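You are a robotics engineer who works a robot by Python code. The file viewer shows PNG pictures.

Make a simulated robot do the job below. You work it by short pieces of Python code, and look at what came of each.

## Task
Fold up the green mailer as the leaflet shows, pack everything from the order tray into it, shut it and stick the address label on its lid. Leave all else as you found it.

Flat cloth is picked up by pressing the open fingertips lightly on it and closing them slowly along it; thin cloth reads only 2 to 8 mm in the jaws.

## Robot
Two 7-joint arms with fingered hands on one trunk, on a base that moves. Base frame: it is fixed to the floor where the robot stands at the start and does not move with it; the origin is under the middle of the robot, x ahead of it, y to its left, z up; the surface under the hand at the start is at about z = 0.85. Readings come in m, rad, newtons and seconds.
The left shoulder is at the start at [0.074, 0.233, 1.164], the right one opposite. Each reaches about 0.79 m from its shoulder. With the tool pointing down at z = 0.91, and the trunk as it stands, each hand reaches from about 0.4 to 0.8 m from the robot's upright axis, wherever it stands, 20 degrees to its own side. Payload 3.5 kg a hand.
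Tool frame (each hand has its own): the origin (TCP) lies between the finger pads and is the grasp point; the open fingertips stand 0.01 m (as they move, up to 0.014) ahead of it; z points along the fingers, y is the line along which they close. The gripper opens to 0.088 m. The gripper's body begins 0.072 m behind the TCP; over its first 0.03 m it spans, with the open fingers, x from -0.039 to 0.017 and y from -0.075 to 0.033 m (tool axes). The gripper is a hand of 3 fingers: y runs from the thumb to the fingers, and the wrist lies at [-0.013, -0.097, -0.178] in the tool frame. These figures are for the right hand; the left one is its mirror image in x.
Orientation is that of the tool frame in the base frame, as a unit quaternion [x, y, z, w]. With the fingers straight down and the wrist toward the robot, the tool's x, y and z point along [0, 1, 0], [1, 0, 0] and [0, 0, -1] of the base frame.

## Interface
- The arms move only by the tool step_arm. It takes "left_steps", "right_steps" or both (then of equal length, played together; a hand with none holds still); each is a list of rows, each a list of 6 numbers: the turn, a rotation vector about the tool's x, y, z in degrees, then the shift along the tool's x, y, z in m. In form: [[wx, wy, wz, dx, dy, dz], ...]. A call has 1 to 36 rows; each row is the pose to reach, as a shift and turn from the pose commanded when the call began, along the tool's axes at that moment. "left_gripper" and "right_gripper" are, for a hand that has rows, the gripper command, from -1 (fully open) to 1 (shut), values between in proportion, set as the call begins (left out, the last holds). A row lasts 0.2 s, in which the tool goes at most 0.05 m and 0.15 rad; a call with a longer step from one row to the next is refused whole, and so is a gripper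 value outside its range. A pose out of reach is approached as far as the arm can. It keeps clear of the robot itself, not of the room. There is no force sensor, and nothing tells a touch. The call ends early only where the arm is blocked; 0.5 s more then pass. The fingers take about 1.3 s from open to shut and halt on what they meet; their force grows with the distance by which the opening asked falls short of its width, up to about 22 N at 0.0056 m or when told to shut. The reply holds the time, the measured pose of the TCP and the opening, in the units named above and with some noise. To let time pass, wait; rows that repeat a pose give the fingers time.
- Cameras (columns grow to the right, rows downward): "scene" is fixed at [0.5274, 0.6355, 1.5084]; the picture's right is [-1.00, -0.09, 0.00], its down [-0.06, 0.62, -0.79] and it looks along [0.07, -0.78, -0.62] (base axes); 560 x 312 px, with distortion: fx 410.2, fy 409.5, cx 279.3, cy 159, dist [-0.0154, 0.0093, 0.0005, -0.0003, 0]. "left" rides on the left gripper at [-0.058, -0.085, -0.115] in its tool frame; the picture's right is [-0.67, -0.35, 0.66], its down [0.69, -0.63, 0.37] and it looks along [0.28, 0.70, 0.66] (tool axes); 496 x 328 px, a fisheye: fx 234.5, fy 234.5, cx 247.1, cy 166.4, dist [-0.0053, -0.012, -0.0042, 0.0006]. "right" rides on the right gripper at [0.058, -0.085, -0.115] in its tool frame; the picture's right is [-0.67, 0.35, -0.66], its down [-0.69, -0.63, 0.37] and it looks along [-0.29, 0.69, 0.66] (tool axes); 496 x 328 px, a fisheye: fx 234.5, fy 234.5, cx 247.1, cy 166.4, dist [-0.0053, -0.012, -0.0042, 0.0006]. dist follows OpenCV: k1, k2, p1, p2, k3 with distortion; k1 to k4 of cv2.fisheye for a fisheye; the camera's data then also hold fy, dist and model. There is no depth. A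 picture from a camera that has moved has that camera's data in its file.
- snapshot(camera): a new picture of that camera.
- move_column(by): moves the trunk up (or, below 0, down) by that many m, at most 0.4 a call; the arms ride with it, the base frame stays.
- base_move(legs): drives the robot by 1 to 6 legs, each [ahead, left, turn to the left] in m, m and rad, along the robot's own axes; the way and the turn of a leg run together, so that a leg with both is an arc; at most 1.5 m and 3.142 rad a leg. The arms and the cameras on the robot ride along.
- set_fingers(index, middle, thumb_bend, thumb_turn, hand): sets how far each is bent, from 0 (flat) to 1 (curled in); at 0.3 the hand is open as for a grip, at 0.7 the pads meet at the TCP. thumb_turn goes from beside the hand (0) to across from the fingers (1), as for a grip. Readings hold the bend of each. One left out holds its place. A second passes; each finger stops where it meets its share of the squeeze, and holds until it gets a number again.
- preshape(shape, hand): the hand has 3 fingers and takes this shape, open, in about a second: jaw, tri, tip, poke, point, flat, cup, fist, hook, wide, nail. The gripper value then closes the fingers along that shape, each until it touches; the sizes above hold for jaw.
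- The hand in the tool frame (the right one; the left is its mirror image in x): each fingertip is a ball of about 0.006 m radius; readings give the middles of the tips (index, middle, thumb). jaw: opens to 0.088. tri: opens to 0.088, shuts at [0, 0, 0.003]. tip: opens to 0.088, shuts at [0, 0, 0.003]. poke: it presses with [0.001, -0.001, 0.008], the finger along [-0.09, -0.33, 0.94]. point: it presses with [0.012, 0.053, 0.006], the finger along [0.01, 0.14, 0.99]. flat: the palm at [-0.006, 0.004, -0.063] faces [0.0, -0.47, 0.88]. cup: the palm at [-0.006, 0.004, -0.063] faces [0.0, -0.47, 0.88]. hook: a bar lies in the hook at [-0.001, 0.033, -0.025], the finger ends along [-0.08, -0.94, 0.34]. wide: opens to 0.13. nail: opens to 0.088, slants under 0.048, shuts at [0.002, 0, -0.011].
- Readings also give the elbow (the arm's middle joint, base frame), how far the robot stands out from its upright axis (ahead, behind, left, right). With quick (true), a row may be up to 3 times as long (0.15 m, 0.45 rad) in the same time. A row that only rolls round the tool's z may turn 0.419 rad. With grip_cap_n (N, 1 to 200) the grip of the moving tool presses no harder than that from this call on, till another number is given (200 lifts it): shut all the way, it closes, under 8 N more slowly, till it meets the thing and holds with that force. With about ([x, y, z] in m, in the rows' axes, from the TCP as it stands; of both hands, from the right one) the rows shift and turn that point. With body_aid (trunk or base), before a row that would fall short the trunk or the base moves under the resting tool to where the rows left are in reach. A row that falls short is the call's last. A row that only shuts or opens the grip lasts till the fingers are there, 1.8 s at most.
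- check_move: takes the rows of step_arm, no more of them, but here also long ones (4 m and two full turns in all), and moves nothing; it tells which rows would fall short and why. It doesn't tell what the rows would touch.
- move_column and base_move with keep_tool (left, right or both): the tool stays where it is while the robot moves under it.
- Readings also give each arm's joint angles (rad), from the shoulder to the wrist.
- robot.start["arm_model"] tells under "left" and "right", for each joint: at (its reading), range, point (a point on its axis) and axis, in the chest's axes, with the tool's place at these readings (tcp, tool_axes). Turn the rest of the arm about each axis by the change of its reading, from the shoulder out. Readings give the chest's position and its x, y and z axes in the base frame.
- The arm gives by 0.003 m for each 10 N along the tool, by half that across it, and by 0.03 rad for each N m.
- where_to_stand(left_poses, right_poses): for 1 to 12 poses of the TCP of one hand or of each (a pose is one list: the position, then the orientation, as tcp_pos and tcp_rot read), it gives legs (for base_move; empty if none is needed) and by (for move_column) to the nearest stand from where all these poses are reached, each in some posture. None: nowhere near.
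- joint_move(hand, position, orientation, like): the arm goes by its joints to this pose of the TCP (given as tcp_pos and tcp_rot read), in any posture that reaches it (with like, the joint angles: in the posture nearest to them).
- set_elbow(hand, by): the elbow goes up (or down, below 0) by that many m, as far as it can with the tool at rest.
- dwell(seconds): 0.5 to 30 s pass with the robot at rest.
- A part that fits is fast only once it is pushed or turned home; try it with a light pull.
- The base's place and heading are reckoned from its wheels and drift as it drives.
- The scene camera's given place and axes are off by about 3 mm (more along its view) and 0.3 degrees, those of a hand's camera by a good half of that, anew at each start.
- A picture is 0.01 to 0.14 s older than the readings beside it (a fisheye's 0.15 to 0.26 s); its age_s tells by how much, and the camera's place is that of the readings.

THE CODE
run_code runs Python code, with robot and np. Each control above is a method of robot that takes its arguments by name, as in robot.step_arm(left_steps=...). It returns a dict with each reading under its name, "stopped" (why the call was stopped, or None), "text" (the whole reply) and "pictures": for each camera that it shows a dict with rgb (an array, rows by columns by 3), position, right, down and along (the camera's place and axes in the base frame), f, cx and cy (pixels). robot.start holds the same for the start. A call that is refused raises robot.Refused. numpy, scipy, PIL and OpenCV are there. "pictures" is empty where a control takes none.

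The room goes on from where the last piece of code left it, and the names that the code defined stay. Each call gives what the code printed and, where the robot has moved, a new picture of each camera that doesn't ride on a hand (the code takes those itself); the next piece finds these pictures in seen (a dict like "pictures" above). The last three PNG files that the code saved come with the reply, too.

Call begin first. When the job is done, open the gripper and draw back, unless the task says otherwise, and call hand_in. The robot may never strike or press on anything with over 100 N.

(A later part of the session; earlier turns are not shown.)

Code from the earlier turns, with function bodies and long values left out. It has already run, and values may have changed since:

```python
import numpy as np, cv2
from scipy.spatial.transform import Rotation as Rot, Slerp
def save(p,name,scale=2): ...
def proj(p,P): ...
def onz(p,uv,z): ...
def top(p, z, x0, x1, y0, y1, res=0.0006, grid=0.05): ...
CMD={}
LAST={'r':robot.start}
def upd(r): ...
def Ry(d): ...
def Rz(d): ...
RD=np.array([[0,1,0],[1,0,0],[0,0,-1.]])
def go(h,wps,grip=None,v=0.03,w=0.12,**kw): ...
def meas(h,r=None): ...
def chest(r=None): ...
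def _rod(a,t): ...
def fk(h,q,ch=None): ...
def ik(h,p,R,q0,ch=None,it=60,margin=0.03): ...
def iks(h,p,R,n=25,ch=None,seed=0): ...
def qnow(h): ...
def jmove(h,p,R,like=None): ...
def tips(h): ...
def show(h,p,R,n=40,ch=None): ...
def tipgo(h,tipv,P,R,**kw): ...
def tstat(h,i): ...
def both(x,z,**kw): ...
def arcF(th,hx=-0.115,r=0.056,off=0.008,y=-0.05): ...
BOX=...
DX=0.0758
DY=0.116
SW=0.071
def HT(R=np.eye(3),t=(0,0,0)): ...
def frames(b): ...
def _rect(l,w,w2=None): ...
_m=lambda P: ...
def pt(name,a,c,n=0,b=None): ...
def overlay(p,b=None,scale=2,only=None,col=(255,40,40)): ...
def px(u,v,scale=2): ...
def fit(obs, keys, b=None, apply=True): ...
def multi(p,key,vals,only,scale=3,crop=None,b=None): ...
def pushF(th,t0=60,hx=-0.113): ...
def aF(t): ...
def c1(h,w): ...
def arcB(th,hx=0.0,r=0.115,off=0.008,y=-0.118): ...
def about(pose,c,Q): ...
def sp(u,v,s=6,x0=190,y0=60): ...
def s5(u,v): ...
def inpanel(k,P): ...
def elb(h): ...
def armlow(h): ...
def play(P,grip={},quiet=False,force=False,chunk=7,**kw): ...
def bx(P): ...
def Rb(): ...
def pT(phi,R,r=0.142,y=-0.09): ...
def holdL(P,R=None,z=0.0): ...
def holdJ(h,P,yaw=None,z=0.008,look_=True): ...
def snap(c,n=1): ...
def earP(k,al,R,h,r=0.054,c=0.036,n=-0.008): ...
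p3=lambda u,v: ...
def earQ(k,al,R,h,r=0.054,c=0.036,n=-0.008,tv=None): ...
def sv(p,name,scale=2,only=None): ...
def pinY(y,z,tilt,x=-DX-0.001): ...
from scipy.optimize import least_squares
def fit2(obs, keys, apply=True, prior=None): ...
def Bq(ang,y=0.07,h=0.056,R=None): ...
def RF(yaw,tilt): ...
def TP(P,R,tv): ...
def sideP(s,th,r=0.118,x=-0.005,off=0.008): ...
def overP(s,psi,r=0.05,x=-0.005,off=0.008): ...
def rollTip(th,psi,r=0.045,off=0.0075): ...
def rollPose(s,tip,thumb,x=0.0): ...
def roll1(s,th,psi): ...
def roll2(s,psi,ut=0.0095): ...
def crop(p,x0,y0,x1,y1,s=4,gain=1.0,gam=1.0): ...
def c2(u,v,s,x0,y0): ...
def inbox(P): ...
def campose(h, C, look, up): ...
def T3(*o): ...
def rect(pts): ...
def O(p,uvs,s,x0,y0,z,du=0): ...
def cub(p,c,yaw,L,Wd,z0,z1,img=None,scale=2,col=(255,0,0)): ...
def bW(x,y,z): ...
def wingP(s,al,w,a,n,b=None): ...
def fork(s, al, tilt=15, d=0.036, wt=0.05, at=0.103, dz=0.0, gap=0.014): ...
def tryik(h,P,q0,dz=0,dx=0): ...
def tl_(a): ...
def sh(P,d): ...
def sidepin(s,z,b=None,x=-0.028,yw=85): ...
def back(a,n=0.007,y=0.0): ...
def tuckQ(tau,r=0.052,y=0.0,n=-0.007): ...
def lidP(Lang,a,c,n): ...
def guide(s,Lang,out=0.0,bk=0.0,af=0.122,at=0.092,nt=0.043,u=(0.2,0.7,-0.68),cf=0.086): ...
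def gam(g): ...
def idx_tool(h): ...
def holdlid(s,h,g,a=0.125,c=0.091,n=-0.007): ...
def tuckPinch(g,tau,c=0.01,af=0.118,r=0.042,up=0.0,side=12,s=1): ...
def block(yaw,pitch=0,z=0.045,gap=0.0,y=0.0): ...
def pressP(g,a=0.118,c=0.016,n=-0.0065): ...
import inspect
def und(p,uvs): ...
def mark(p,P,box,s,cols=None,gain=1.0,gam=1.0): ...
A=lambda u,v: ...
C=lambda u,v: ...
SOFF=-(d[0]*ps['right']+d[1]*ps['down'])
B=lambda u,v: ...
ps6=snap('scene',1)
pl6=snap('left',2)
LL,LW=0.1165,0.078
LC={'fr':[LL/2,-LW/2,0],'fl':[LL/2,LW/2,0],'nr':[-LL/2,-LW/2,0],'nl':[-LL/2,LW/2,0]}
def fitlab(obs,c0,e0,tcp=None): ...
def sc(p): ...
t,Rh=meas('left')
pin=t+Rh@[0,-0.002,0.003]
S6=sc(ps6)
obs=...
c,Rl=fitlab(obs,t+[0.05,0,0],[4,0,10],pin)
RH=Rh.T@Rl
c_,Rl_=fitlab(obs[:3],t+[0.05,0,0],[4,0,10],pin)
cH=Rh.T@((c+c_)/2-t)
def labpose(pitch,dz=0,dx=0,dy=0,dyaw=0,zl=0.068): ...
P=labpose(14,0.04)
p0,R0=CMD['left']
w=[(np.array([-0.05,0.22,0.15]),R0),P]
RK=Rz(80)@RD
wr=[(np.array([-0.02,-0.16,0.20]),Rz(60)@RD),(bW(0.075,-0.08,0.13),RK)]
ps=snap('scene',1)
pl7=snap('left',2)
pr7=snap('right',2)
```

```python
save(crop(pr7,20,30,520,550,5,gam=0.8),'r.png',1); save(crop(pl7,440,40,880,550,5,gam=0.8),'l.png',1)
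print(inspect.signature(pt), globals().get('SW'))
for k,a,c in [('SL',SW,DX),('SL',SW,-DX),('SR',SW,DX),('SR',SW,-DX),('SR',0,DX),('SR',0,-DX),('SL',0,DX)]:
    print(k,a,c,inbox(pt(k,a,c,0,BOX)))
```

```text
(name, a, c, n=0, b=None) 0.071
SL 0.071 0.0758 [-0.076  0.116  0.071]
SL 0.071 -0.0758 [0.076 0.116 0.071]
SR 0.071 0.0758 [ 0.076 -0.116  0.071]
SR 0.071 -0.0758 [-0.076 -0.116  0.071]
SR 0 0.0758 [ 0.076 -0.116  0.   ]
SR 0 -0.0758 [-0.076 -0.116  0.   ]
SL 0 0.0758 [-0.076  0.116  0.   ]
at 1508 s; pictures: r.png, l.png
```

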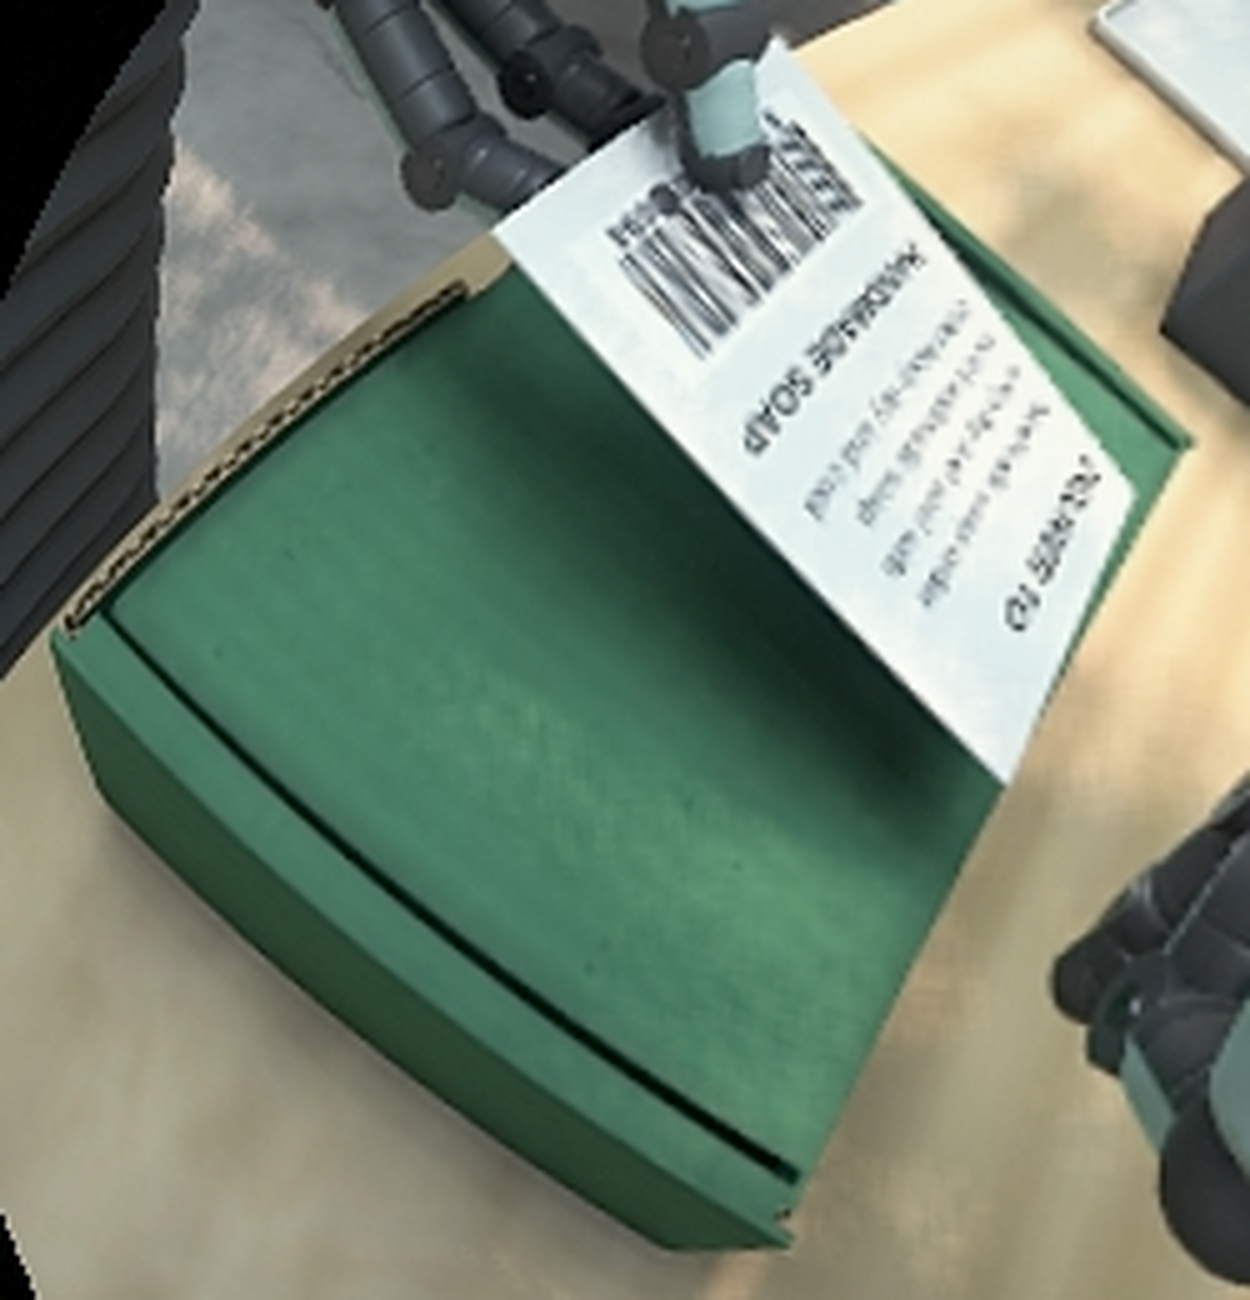

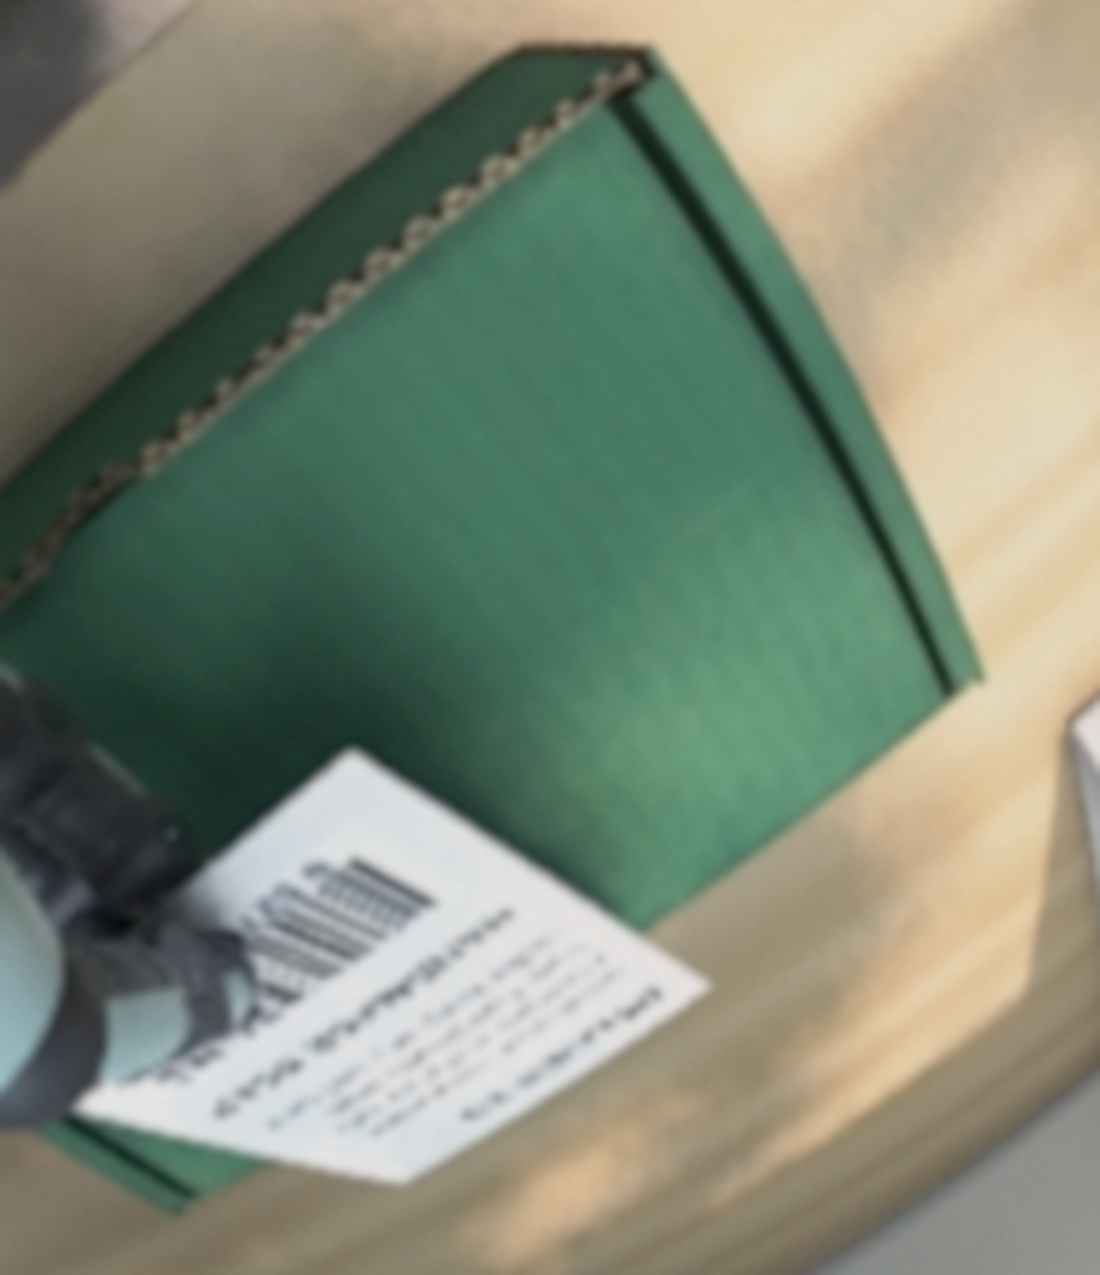

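```python
BC={'tfl':[-DX,DY,0.072],'tbl':[DX,DY,0.072],'tfr':[-DX,-DY,0.072],'tbr':[DX,-DY,0.072],'bfr':[-DX,-DY,0],'bbr':[DX,-DY,0],'bfl':[-DX,DY,0],'bbl':[DX,DY,0]}
def fitbox(obs):
    def res(x):
        o=[]
        for p,k,uv in obs: o+=list(np.asarray(proj(p,np.array([x[:3]+Rz(x[3])@BC[k]]))).ravel()[:2]-np.asarray(uv))
        return o
    s=least_squares(res,[BOX['x'],BOX['y'],0,BOX['yaw']],x_scale=[.001]*3+[1])
    print('box',np.round(s.x[:3]*1000,1),'yaw',round(s.x[3],2),'res',np.round(s.fun,1)); return s.x[:3],Rz(s.x[3])
def rel(b,l):
    c=b[1].T@(l[0]-b[0]); R=b[1].T@l[1]
    print('  label in box',np.round(c*1000,1),np.round(Rot.from_matrix(R).as_euler('ZYX',degrees=True),1),'far mid',np.round((c+R@[LL/2,0,0])*1000,1))
r_=lambda k,u,v:(pr7,k,c2(u,v,5,20,30)); l_=lambda k,u,v:(pl7,k,c2(u,v,5,440,40))
bR=fitbox([r_('tfr',48,640),r_('tbr',795,1245),r_('tbl',1197,443),r_('bfr',102,800),r_('bbr',665,1250)])
lR=fitlab([r_('nr',492,233),r_('nl',778,33),r_('fl',1139,490),r_('fr',1008,787)],[-0.03,0,0.12],[-3,14,0]); rel(bR,lR)
bL=fitbox([l_('tfl',652,43),l_('tbl',987,681),l_('tbr',178,1219),l_('bfl',525,43)])
t,Rh=meas('left'); pin=t+Rh@[0,-0.002,0.003]
lL=fitlab([l_('nl',352,744),l_('fl',714,986),l_('fr',402,1188)],[-0.03,0,0.12],[-3,14,0],pin); rel(bL,lL)
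print('pred',t+Rh@cH,Rot.from_matrix(Rh@RH).as_euler('ZYX',degrees=True))
lb=fitlab([r_('nr',492,233),r_('nl',778,33),r_('fl',1139,490),r_('fr',1008,787),l_('nl',352,744),l_('fl',714,986),l_('fr',402,1188)],[-0.03,0,0.12],[-3,14,0])
```

```text
box [-36.9  21.4  -0.7] yaw -3.53 res [ 0.  -0.8  0.1 -0.1 -0.5  0.3 -0.2  0.7  0.2  0.3]
c [-32.2  13.6 118.2] yaw,pitch,roll [ 1.8 15.4  2.8] res [-0.3  0.1  0.3  0.  -0.2  0.1  0.2 -0.2]
  label in box [  5.2  -7.5 118.9] [ 5.3 15.4  2.8] far mid [ 61.1  -2.3 103.5]
box [-36.8  23.   -2. ] yaw -4.97 res [ 1.5  0.1  0.2  0.8  0.3 -0.9 -2.3 -0.3]
c [-32.3   9.2 119.5] yaw,pitch,roll [ 0.6 15.4  1.4] res [ 0.   0.1  0.2 -0.1 -0.2  0.1  0.1]
  label in box [  5.7 -13.4 121.5] [ 5.6 15.4  1.4] far mid [ 61.6  -7.9 106. ]
pred [-0.034  0.006  0.121] [-2.901 13.804  0.254]
c [-32.4  10.4 120.4] yaw,pitch,roll [ 1.3 15.4  1.8] res [-2.2 -1.4 -0.4 -0.6 -0.2  1.4  0.3  1.8  0.3  0.   1.9 -0.7  1.4 -0.1]
at 1508 s; pictures: none, as the robot has not moved
```

```python
BOX.update(x=-0.0368,y=0.022,yaw=-3.8)
cH=Rh.T@(lb[0]-t); RH=Rh.T@lb[1]
P=labpose(13,0.010); print(P[0])
go('left',[P],v=0.006,w=0.03)
ps=snap('scene',1); pl8=snap('left',2); pr8=snap('right',2)
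save(crop(ps,540,60,900,400,5),'s.png',1); save(crop(pr8,20,30,520,550,5,gam=0.8),'r.png',1); save(crop(pl8,440,20,900,570,5,gam=0.8),'l.png',1)
```

```text
[-0.084  0.004  0.099]
left at [-0.083  0.006  0.099] err [ 1.8  1.6 -0.9] deg [ 0.1 -0.3 -0.2] w 0.0 elb [-0.33  0.29  0.2 ] q [ 0.5  0.2 -1.   1.8  0.6 -1.7 -1.4]
at 1510 s; pictures: scene, s.png, r.png, l.png
```

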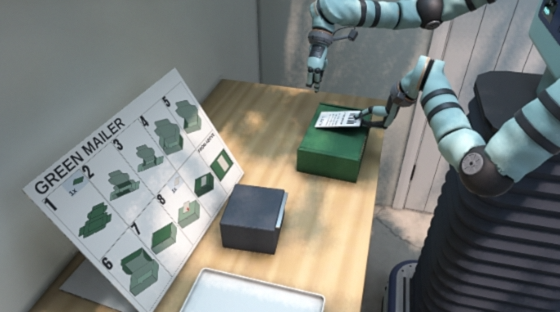

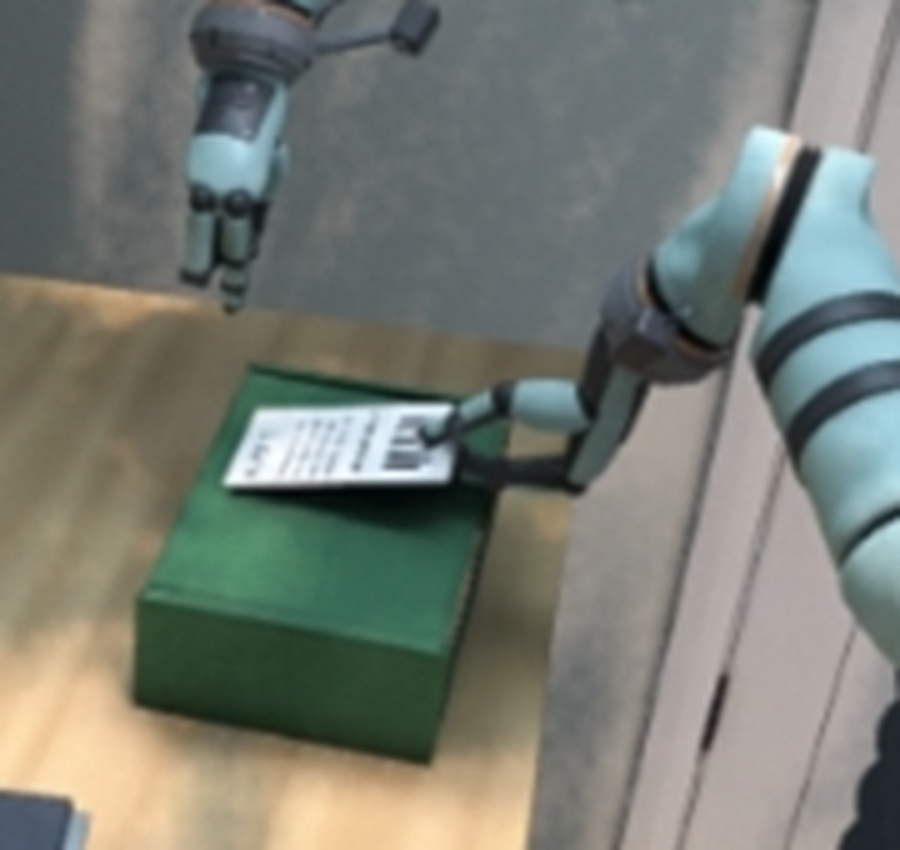

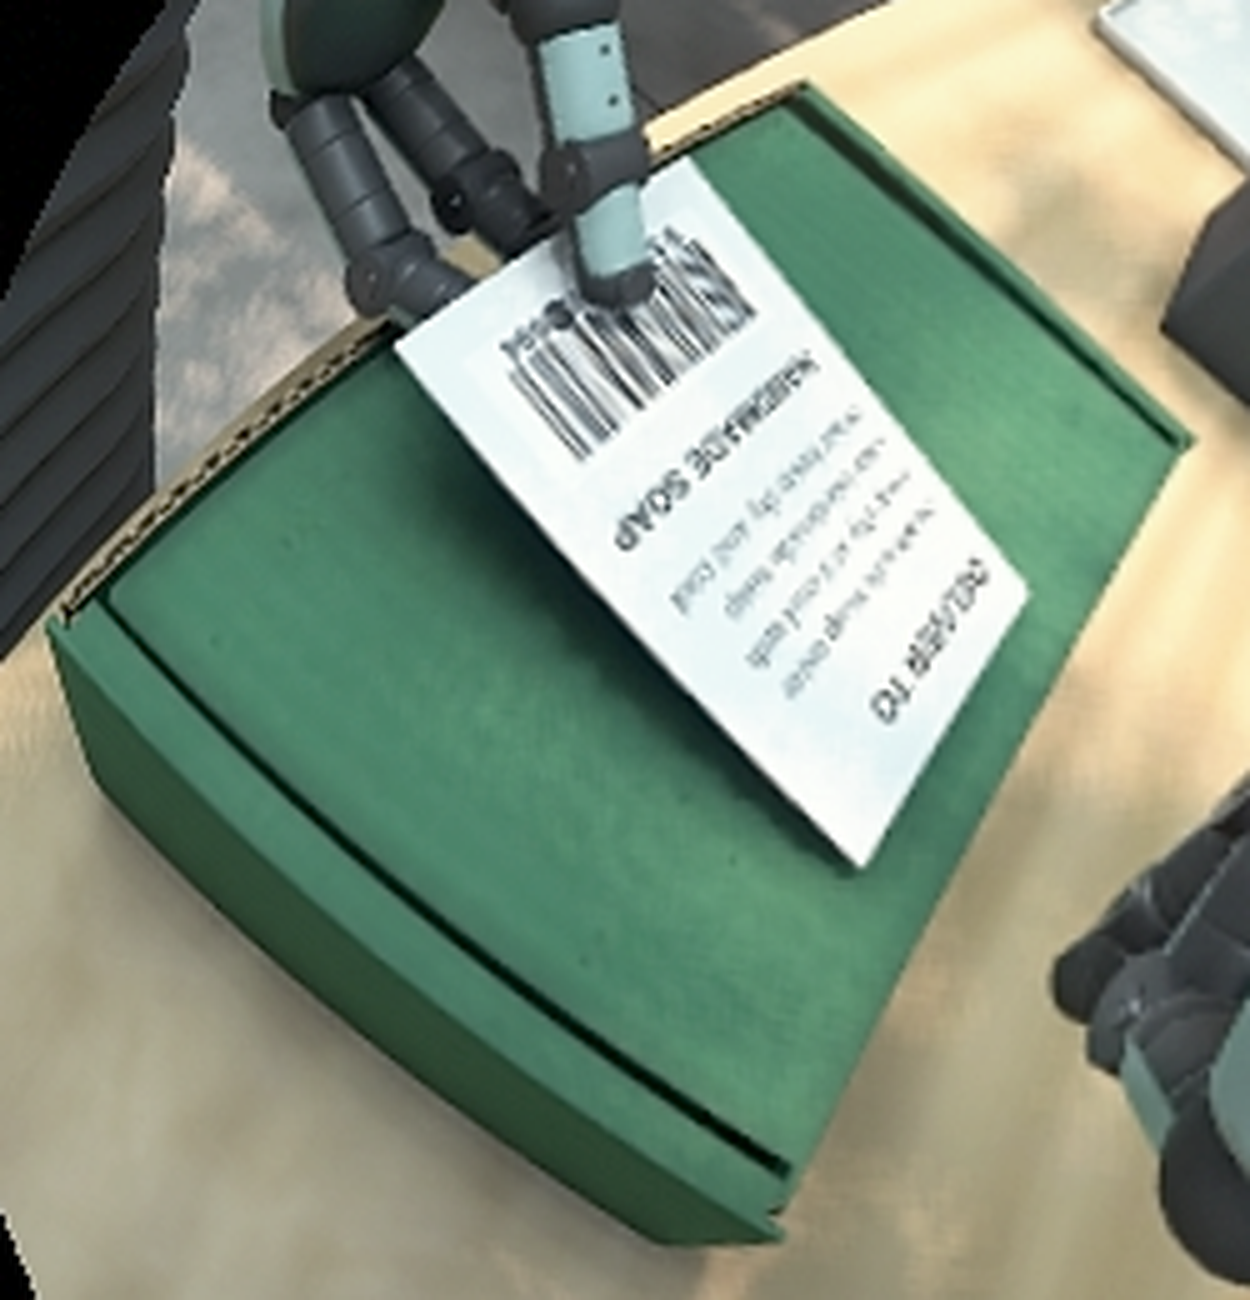

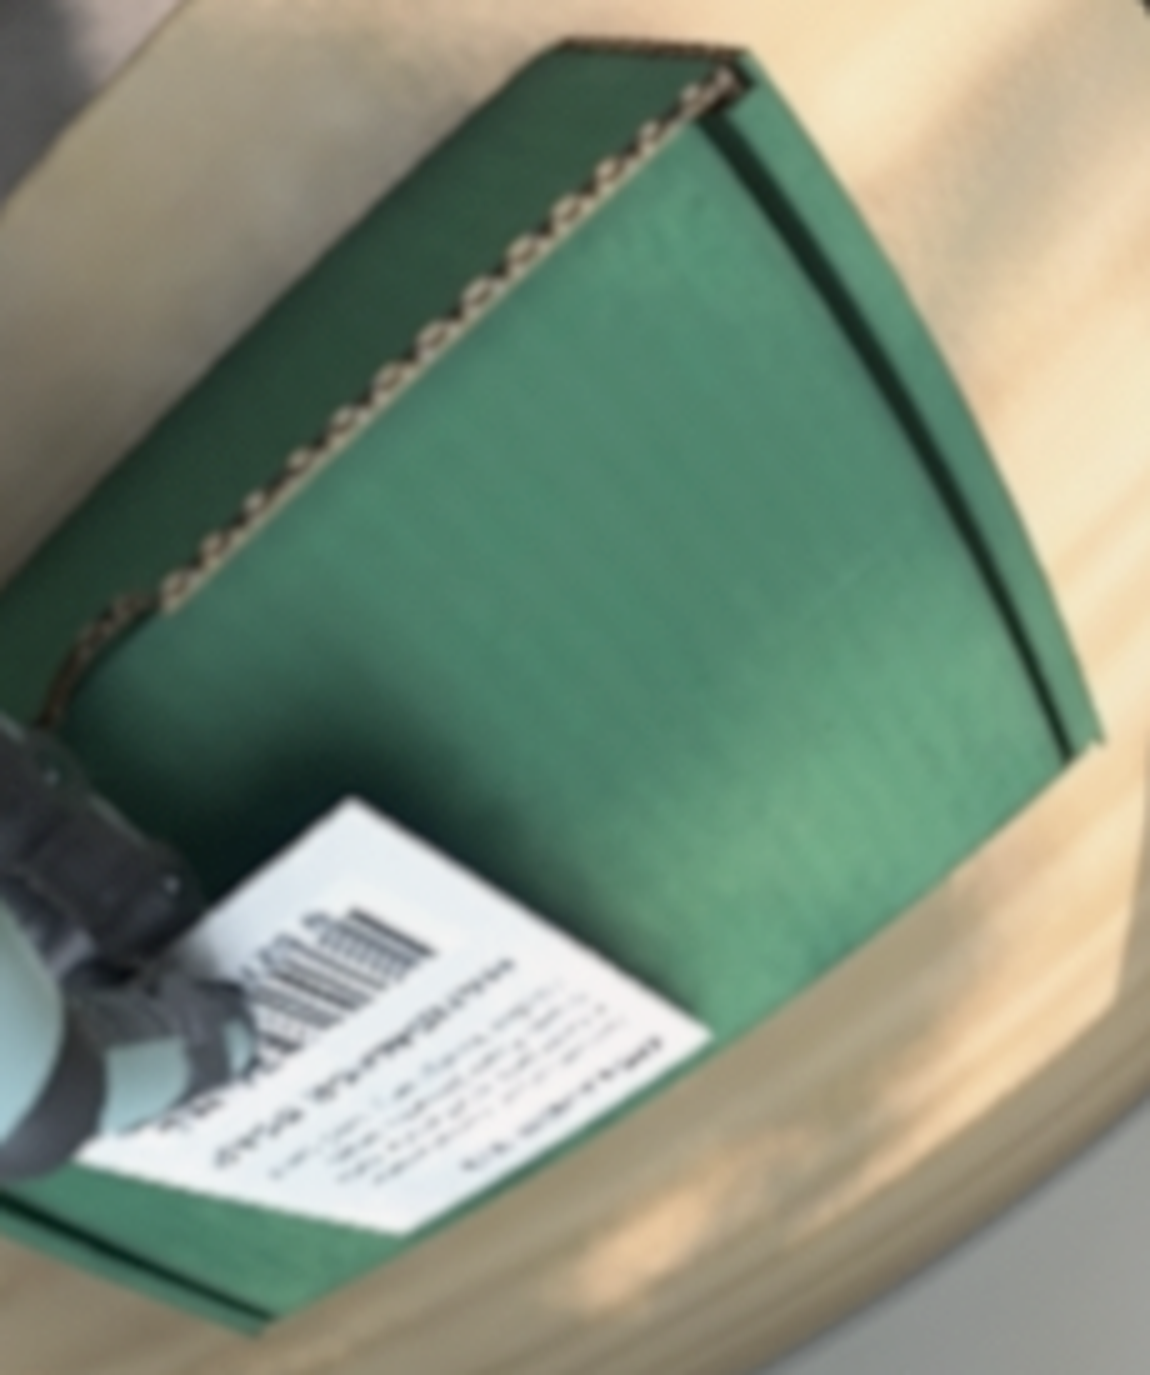

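```python
r_=lambda k,u,v:(pr8,k,c2(u,v,5,20,30)); l_=lambda k,u,v:(pl8,k,c2(u,v,5,440,20))
bR=fitbox([r_('tfr',44,622),r_('tbr',785,1241),r_('tbl',1197,440),r_('tfl',808,79),r_('bfr',96,783),r_('bbr',657,1246)])
oR=[r_('nr',393,346),r_('nl',688,154),r_('fl',1031,592),r_('fr',862,869)]
lR=fitlab(oR,[-0.03,0,0.12],[-3,14,0]); rel(bR,lR)
bL=fitbox([l_('tfl',748,46),l_('tbl',1107,742),l_('tbr',258,1339),l_('bfl',565,38)])
t,Rh=meas('left'); pin=t+Rh@[0,-0.002,0.003]
oL=[l_('nl',352,794),l_('fl',714,1034),l_('fr',402,1237)]
lL=fitlab(oL,[-0.03,0,0.12],[-3,14,0],pin); rel(bL,lL)
print('pred',t+Rh@cH,Rot.from_matrix(Rh@RH).as_euler('ZYX',degrees=True))
lb=fitlab(oR+oL,[-0.03,0,0.12],[-3,14,0])
print([inbox(x) for x in tips('left')])
```

```text
box [-38.1  20.1  -0.1] yaw -4.25 res [ 0.2 -1.1  0.1 -0.1  0.6  0.8 -1.3 -0.2  0.2  0.9  0.1  0.2]
c [-38.3   4.6  87.4] yaw,pitch,roll [-4.  13.2  0.8] res [-0. -0.  0.  0. -0. -0.  0.  0.]
  label in box [  0.9 -15.5  87.6] [ 0.2 13.2  0.8] far mid [ 57.6 -15.3  74.3]
box [-35.3  22.6  -4.1] yaw -4.98 res [ 1.5  0.3  0.   0.7  0.3 -1.1 -2.3 -0.6]
c [-37.3   2.2  89.3] yaw,pitch,roll [-4.6 13.5 -0.5] res [ 0.   0.1  0.4 -0.3 -0.4  0.3  0.2]
  label in box [ -0.2 -20.4  93.4] [ 0.3 13.5 -0.5] far mid [ 56.4 -20.1  79.8]
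pred [-0.036  0.003  0.09 ] [-3.989 12.692  0.123]
c [-38.    2.8  89.5] yaw,pitch,roll [-4.3 13.3  0.4] res [-0.5 -0.8  0.4 -0.5  0.5  0.7  0.3  1.3 -0.6 -0.3  1.1 -0.4 -0.1 -0.4]
[array([-0.043, -0.014,  0.095]), array([-0.043, -0.029,  0.094]), array([-0.04 , -0.017,  0.104])]
at 1510 s; pictures: none, as the robot has not moved
```

```python
BOX.update(x=-0.0378,y=0.0205,yaw=-4.3)
cH=Rh.T@(lb[0]-t); RH=Rh.T@lb[1]
pc,Rc=CMD['left']; err=t-pc
P=labpose(17,0.0,zl=0.0705,dx=0.0005); print(P[0],t,err)
P=(P[0]-err*0.7,P[1])
go('left',[P],v=0.003,w=0.015)
print(tips('right'), LAST['r']['right_fingertips'])
TK=np.array(LAST['r']['right_fingertips'][0])
def pk(x,y,z,R=None):
    R=RK if R is None else R
    return (bW(x,y,z)-R@TK,R)
go('right',[pk(0.050,-0.020,0.115),pk(0.050,-0.020,0.095)],v=0.015)
ps=snap('scene',1); pl9=snap('left',2); pr9=snap('right',2)
save(crop(ps,540,60,900,400,5),'s.png',1); save(pr9,'r.png',2); save(crop(pl9,440,20,900,570,5,gam=0.8),'l.png',1)
```

```text
[-0.081  0.004  0.1  ] [-0.083  0.006  0.099] [ 0.002  0.002 -0.001]
left at [-0.081  0.005  0.099] err [ 1.7  3.  -1.1] deg [ 0.4 -0.3 -0.1] w 0.0007 elb [-0.32  0.29  0.21] q [ 0.5  0.2 -1.   1.8  0.7 -1.8 -1.4]
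[[ 0.035 -0.065  0.128]
 [ 0.044 -0.068  0.169]
 [ 0.032 -0.067  0.165]] [[0.0028, -0.001, 0.0018], [-0.0074, -0.0028, -0.0395], [0.0047, -0.0037, -0.0351]]
right at [ 0.012 -0.002  0.096] err [-1.6  1.1 -0.9] deg [ 0.3 -0.   0.2] w 0.0001 elb [-0.24 -0.24  0.27] q [ 0.8  0.2 -0.5  1.1  1.5 -1.5 -0.5]
at 1513 s; pictures: scene, s.png, r.png, l.png
```

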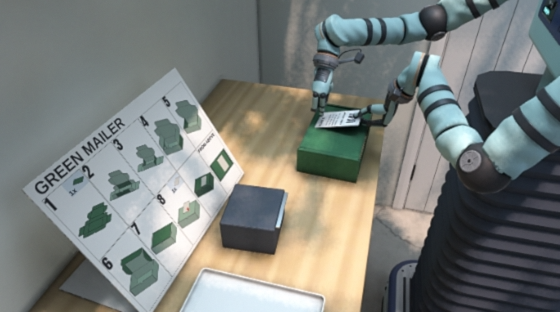

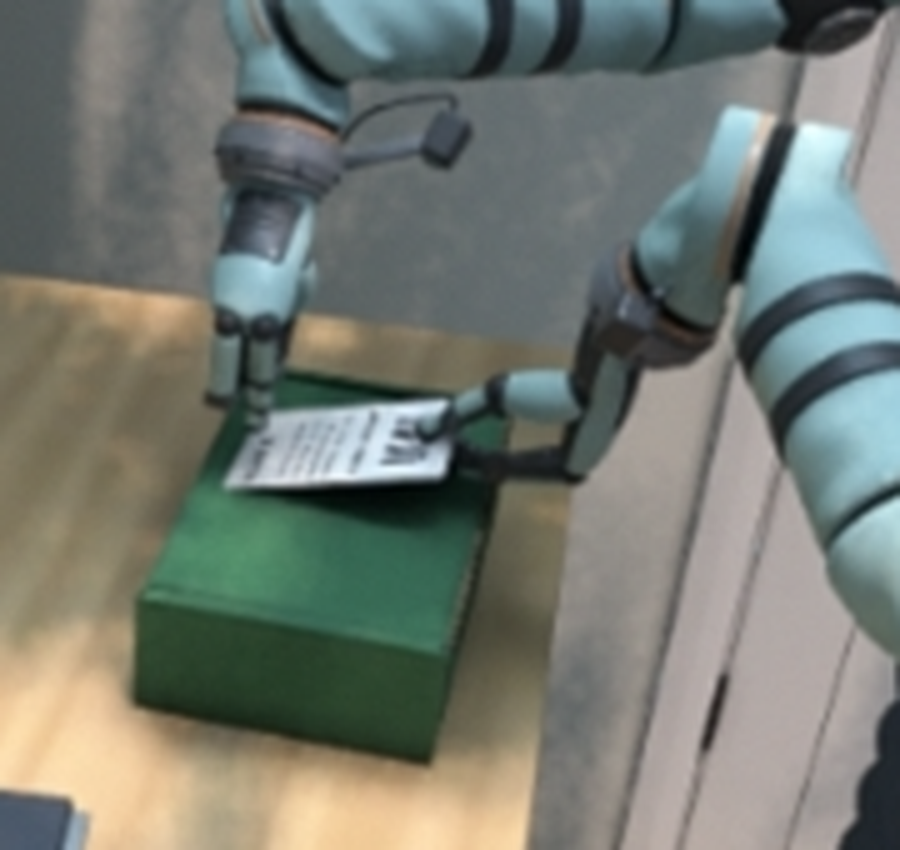

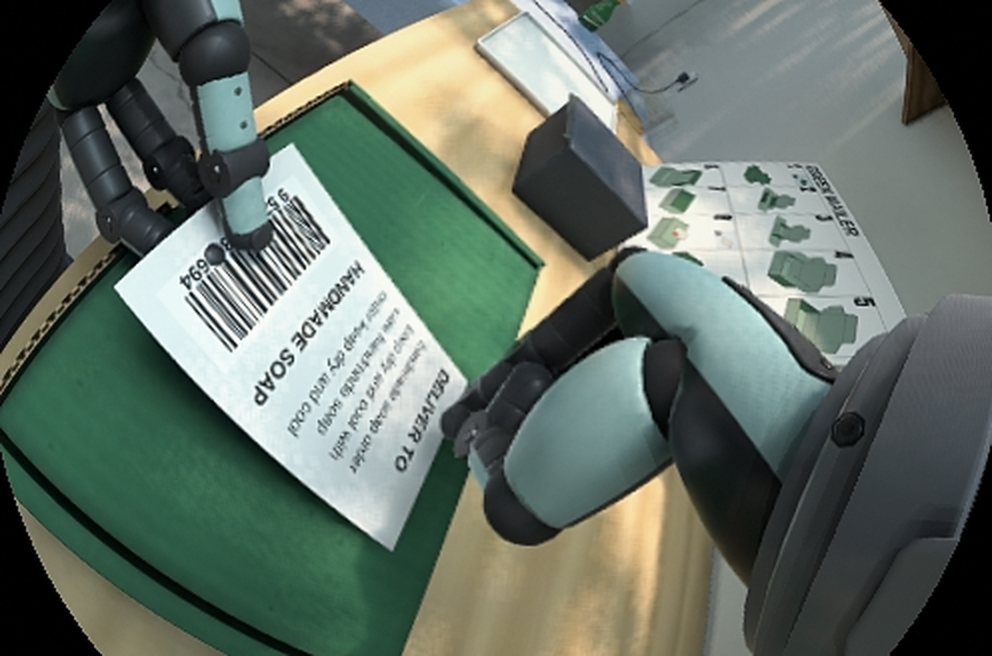

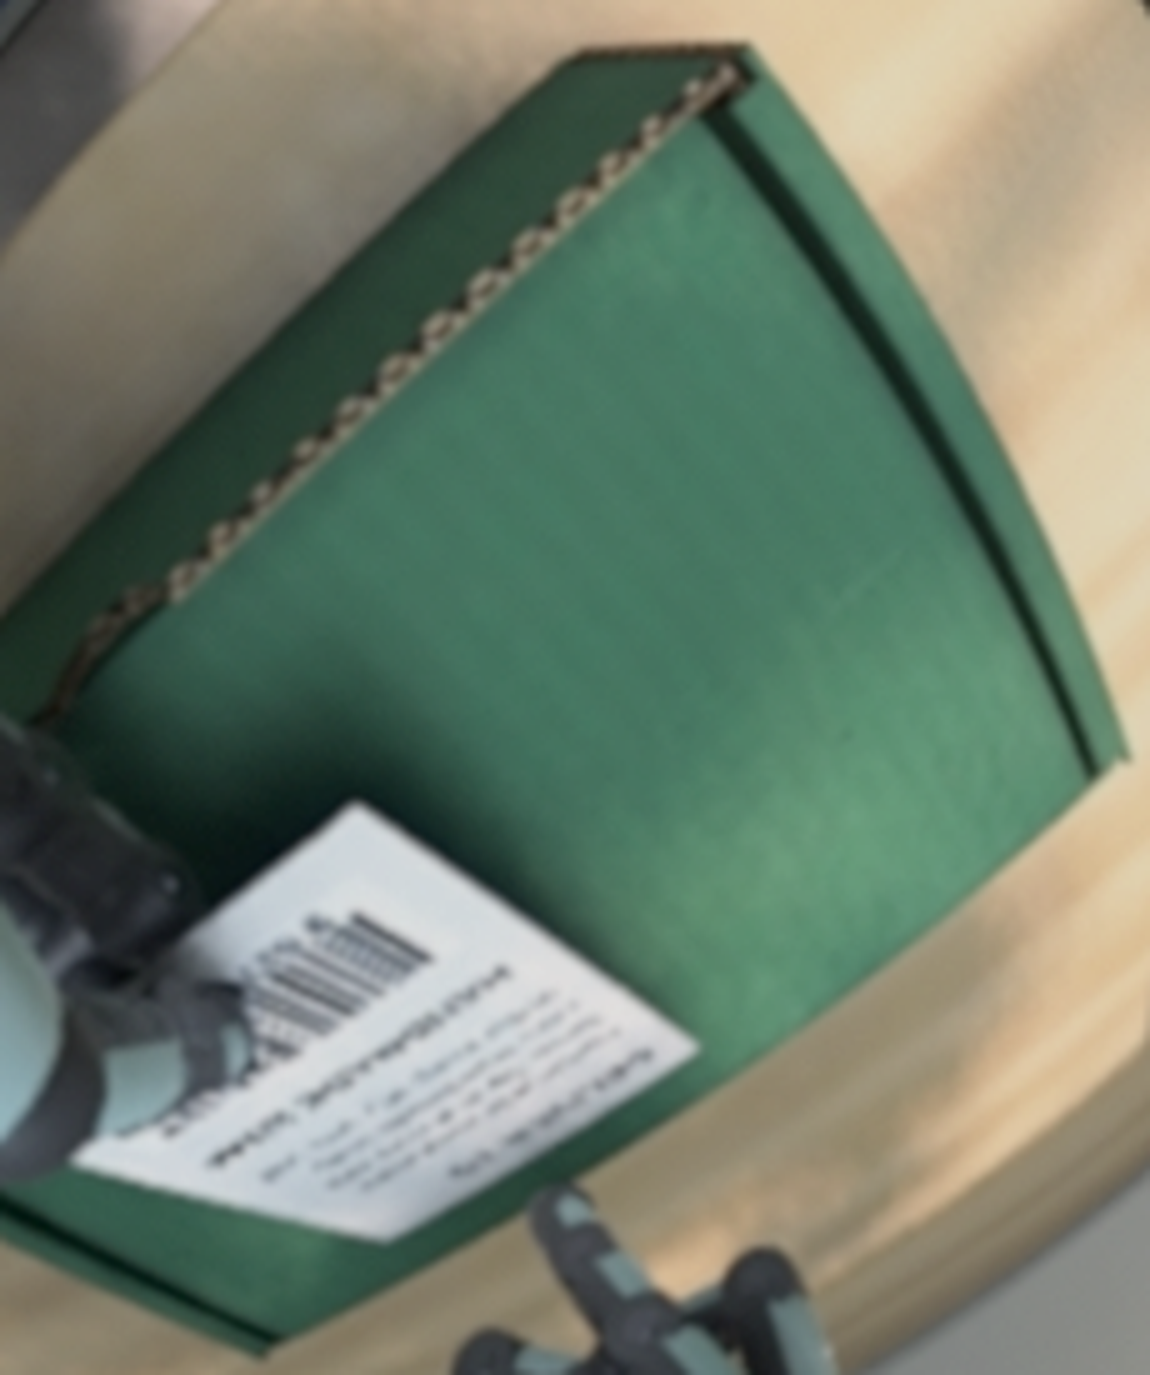

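```python
l_=lambda k,u,v:(pl9,k,c2(u,v,5,440,20))
bL=fitbox([l_('tfl',750,40),l_('tbl',1131,758),l_('tbr',265,1361),l_('bfl',578,49)])
t,Rh=meas('left'); pin=t+Rh@[0,-0.002,0.003]
oL=[l_('nl',356,797),l_('fl',703,1045),l_('fr',385,1245)]
lL=fitlab(oL,[-0.03,0,0.09],[-3,14,0],pin); rel(bL,lL)
for k,u,v in [('fr',385,1245),('fl',703,1045)]:
    P_=np.ravel(onz(pl9,c2(u,v,5,440,20),bL[0][2]+0.0715)); print(k,bL[1].T@(P_-bL[0]))
oR=[(pr9,'nr',px(114,288)),(pr9,'nl',px(293,142)),(pr9,'fr',px(392,551))]
lb=fitlab(oR+oL,[-0.03,0,0.09],[-3,14,0]); rel((np.array([BOX['x'],BOX['y'],0]),Rz(BOX['yaw'])),lb)
print('fr by right',inbox(np.ravel(onz(pr9,px(392,551),0.0712))), 'tfl',inbox(np.ravel(onz(pr9,px(351,81),0.072))),'tbl',inbox(np.ravel(onz(pr9,px(545,266),0.072))))
# plane homography from left camera, top corners
save(top(pr9,0.0712,-0.13,0.06,-0.11,0.15,0.0003),'t.png',1)
```

```text
box [-35.7  22.   -3.4] yaw -4.86 res [ 1.   0.2  0.2  0.7  0.2 -0.9 -1.7 -0.4]
c [-37.4  -1.2  87.7] yaw,pitch,roll [-6.3 16.7 -0.9] res [ 0.   0.1  0.2 -0.2 -0.2  0.1  0.1]
  label in box [  0.3 -23.2  91.1] [-1.4 16.7 -0.9] far mid [ 56.  -24.6  74.3]
fr [ 0.06  -0.066  0.071]
fl [0.06  0.014 0.071]
c [-35.5  -0.8  86. ] yaw,pitch,roll [-5.9 16.8 -0.9] res [-2.1 -0.4 -0.7 -0.3  0.3  2.3  1.6 -0.1  1.2 -1.2  1.5 -0.9]
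  label in box [  3.8 -21.1  86. ] [-1.6 16.8 -0.9] far mid [ 59.6 -22.6  69.2]
fr by right [ 0.057 -0.061  0.07 ] tfl [-0.073  0.115  0.071] tbl [0.075 0.113 0.071]
at 1513 s; pictures: t.png
```

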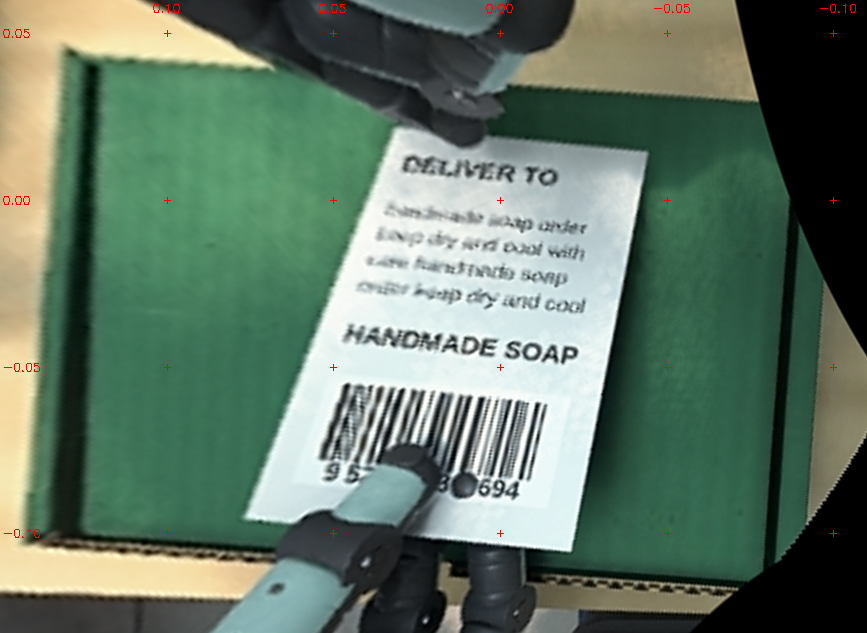

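```python
go('right',[pk(0.0505,-0.0225,0.086)],v=0.008)
print(inbox(tips('right')[0]))
e=inbox(tips('right')[0])-[0.0505,-0.0225,0.086]
go('right',[pk(0.0505-e[0],-0.0225-e[1],0.0775)],v=0.003)
print(inbox(tips('right')[0]), LAST['r']['right_fingertips'][0])
print({k:v for k,v in LAST['r'].items() if 'bend' in k or 'finger' in k})
pr10=snap('right',2); pl10=snap('left',2)
save(pr10,'r.png',2); save(crop(pl10,440,20,900,570,5,gam=0.8),'l.png',1)
```

```text
right at [ 0.013 -0.004  0.086] err [-1.2  1.2 -1.8] deg [ 0.3 -0.   0.2] w 0.0001 elb [-0.25 -0.24  0.27] q [ 0.8  0.2 -0.5  1.1  1.5 -1.4 -0.5]
[ 0.049 -0.021  0.083]
right at [ 0.013 -0.005  0.083] err [-1.7  1.6  3.6] deg [ 0.5 -0.   0.2] w 0.0001 elb [-0.25 -0.23  0.27] q [ 0.8  0.2 -0.5  1.   1.5 -1.4 -0.5]
[ 0.051 -0.023  0.079] [0.0017, -0.0016, 0.0024]
{'left_bend': [0.72, 0.71, 0.69, 1.0], 'left_fingertips': [[-0.0048, 0.0012, 0.0016], [0.0093, 0.0042, 0.0029], [-0.0007, -0.0075, 0.0028]], 'right_bend': [0.71, 0.93, 1.0, 1.0], 'right_fingertips': [[0.0017, -0.0016, 0.0024], [-0.0074, -0.0028, -0.0395], [0.0047, -0.0037, -0.0351]]}
at 1514 s; pictures: scene, r.png, l.png
```

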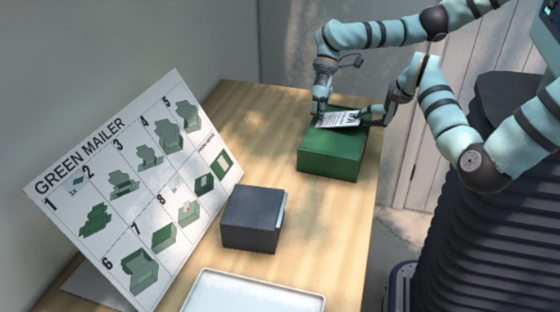

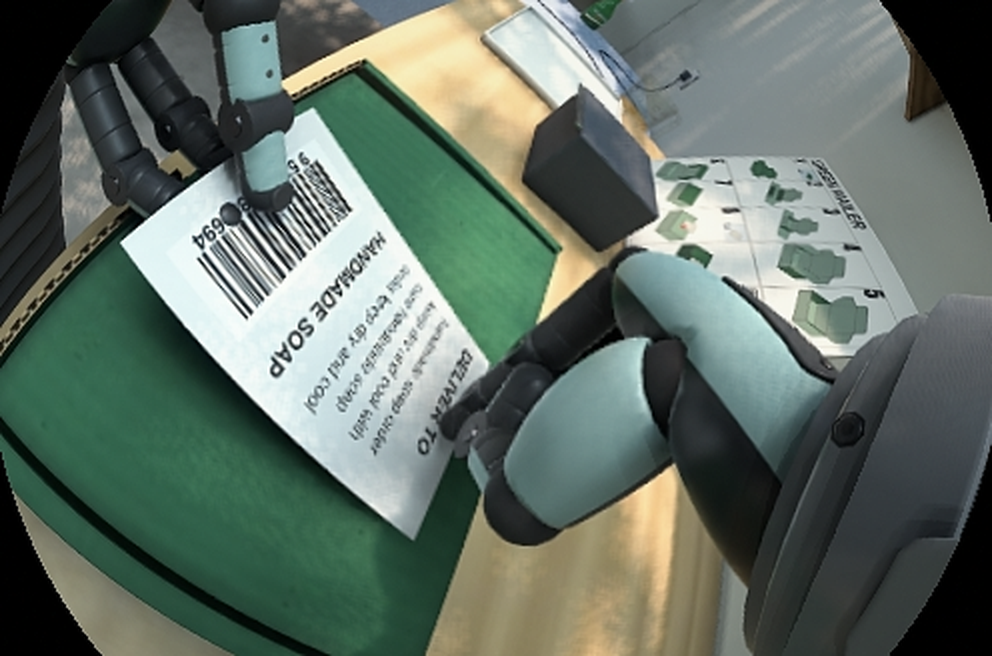

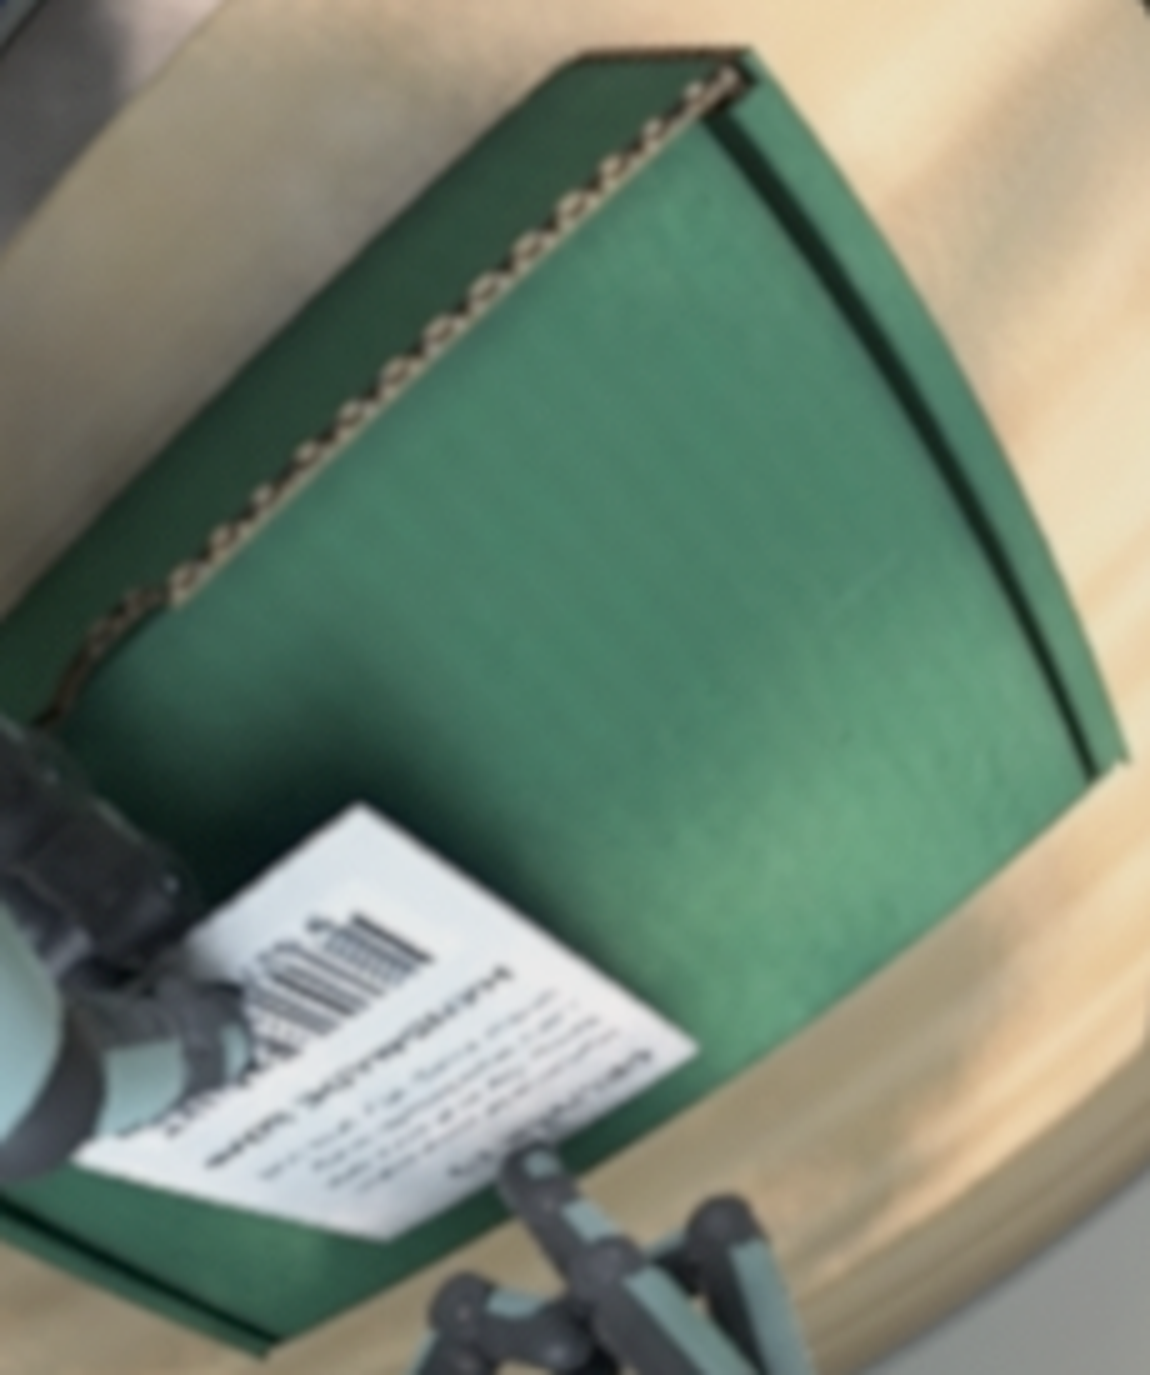

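```python
pc,Rc=CMD['left']
go('left',[(pc+[0,-0.002,0],Rc)],v=0.002)
r=robot.set_fingers(thumb_bend=0.5,hand='left'); upd(r)
print(LAST['r']['left_bend'],LAST['r']['left_fingertips'], inbox(tips('right')[0]))
pr10=snap('right',2); pl10=snap('left',2)
save(pr10,'r.png',2); save(crop(pl10,440,20,900,570,5,gam=0.8),'l.png',1)
```

```text
left at [-0.084  0.003  0.099] err [-1.2  2.4 -0.9] deg [ 0.3 -0.4  0.1] w 0.0 elb [-0.32  0.29  0.21] q [ 0.5  0.2 -1.   1.8  0.7 -1.8 -1.4]
[0.71, 0.7, 0.58, 1.0] [[-0.0057, 0.0017, 0.0029], [0.0085, 0.0055, 0.004], [0.001, -0.0288, 0.0024]] [ 0.051 -0.023  0.08 ]
at 1516 s; pictures: scene, r.png, l.png
```

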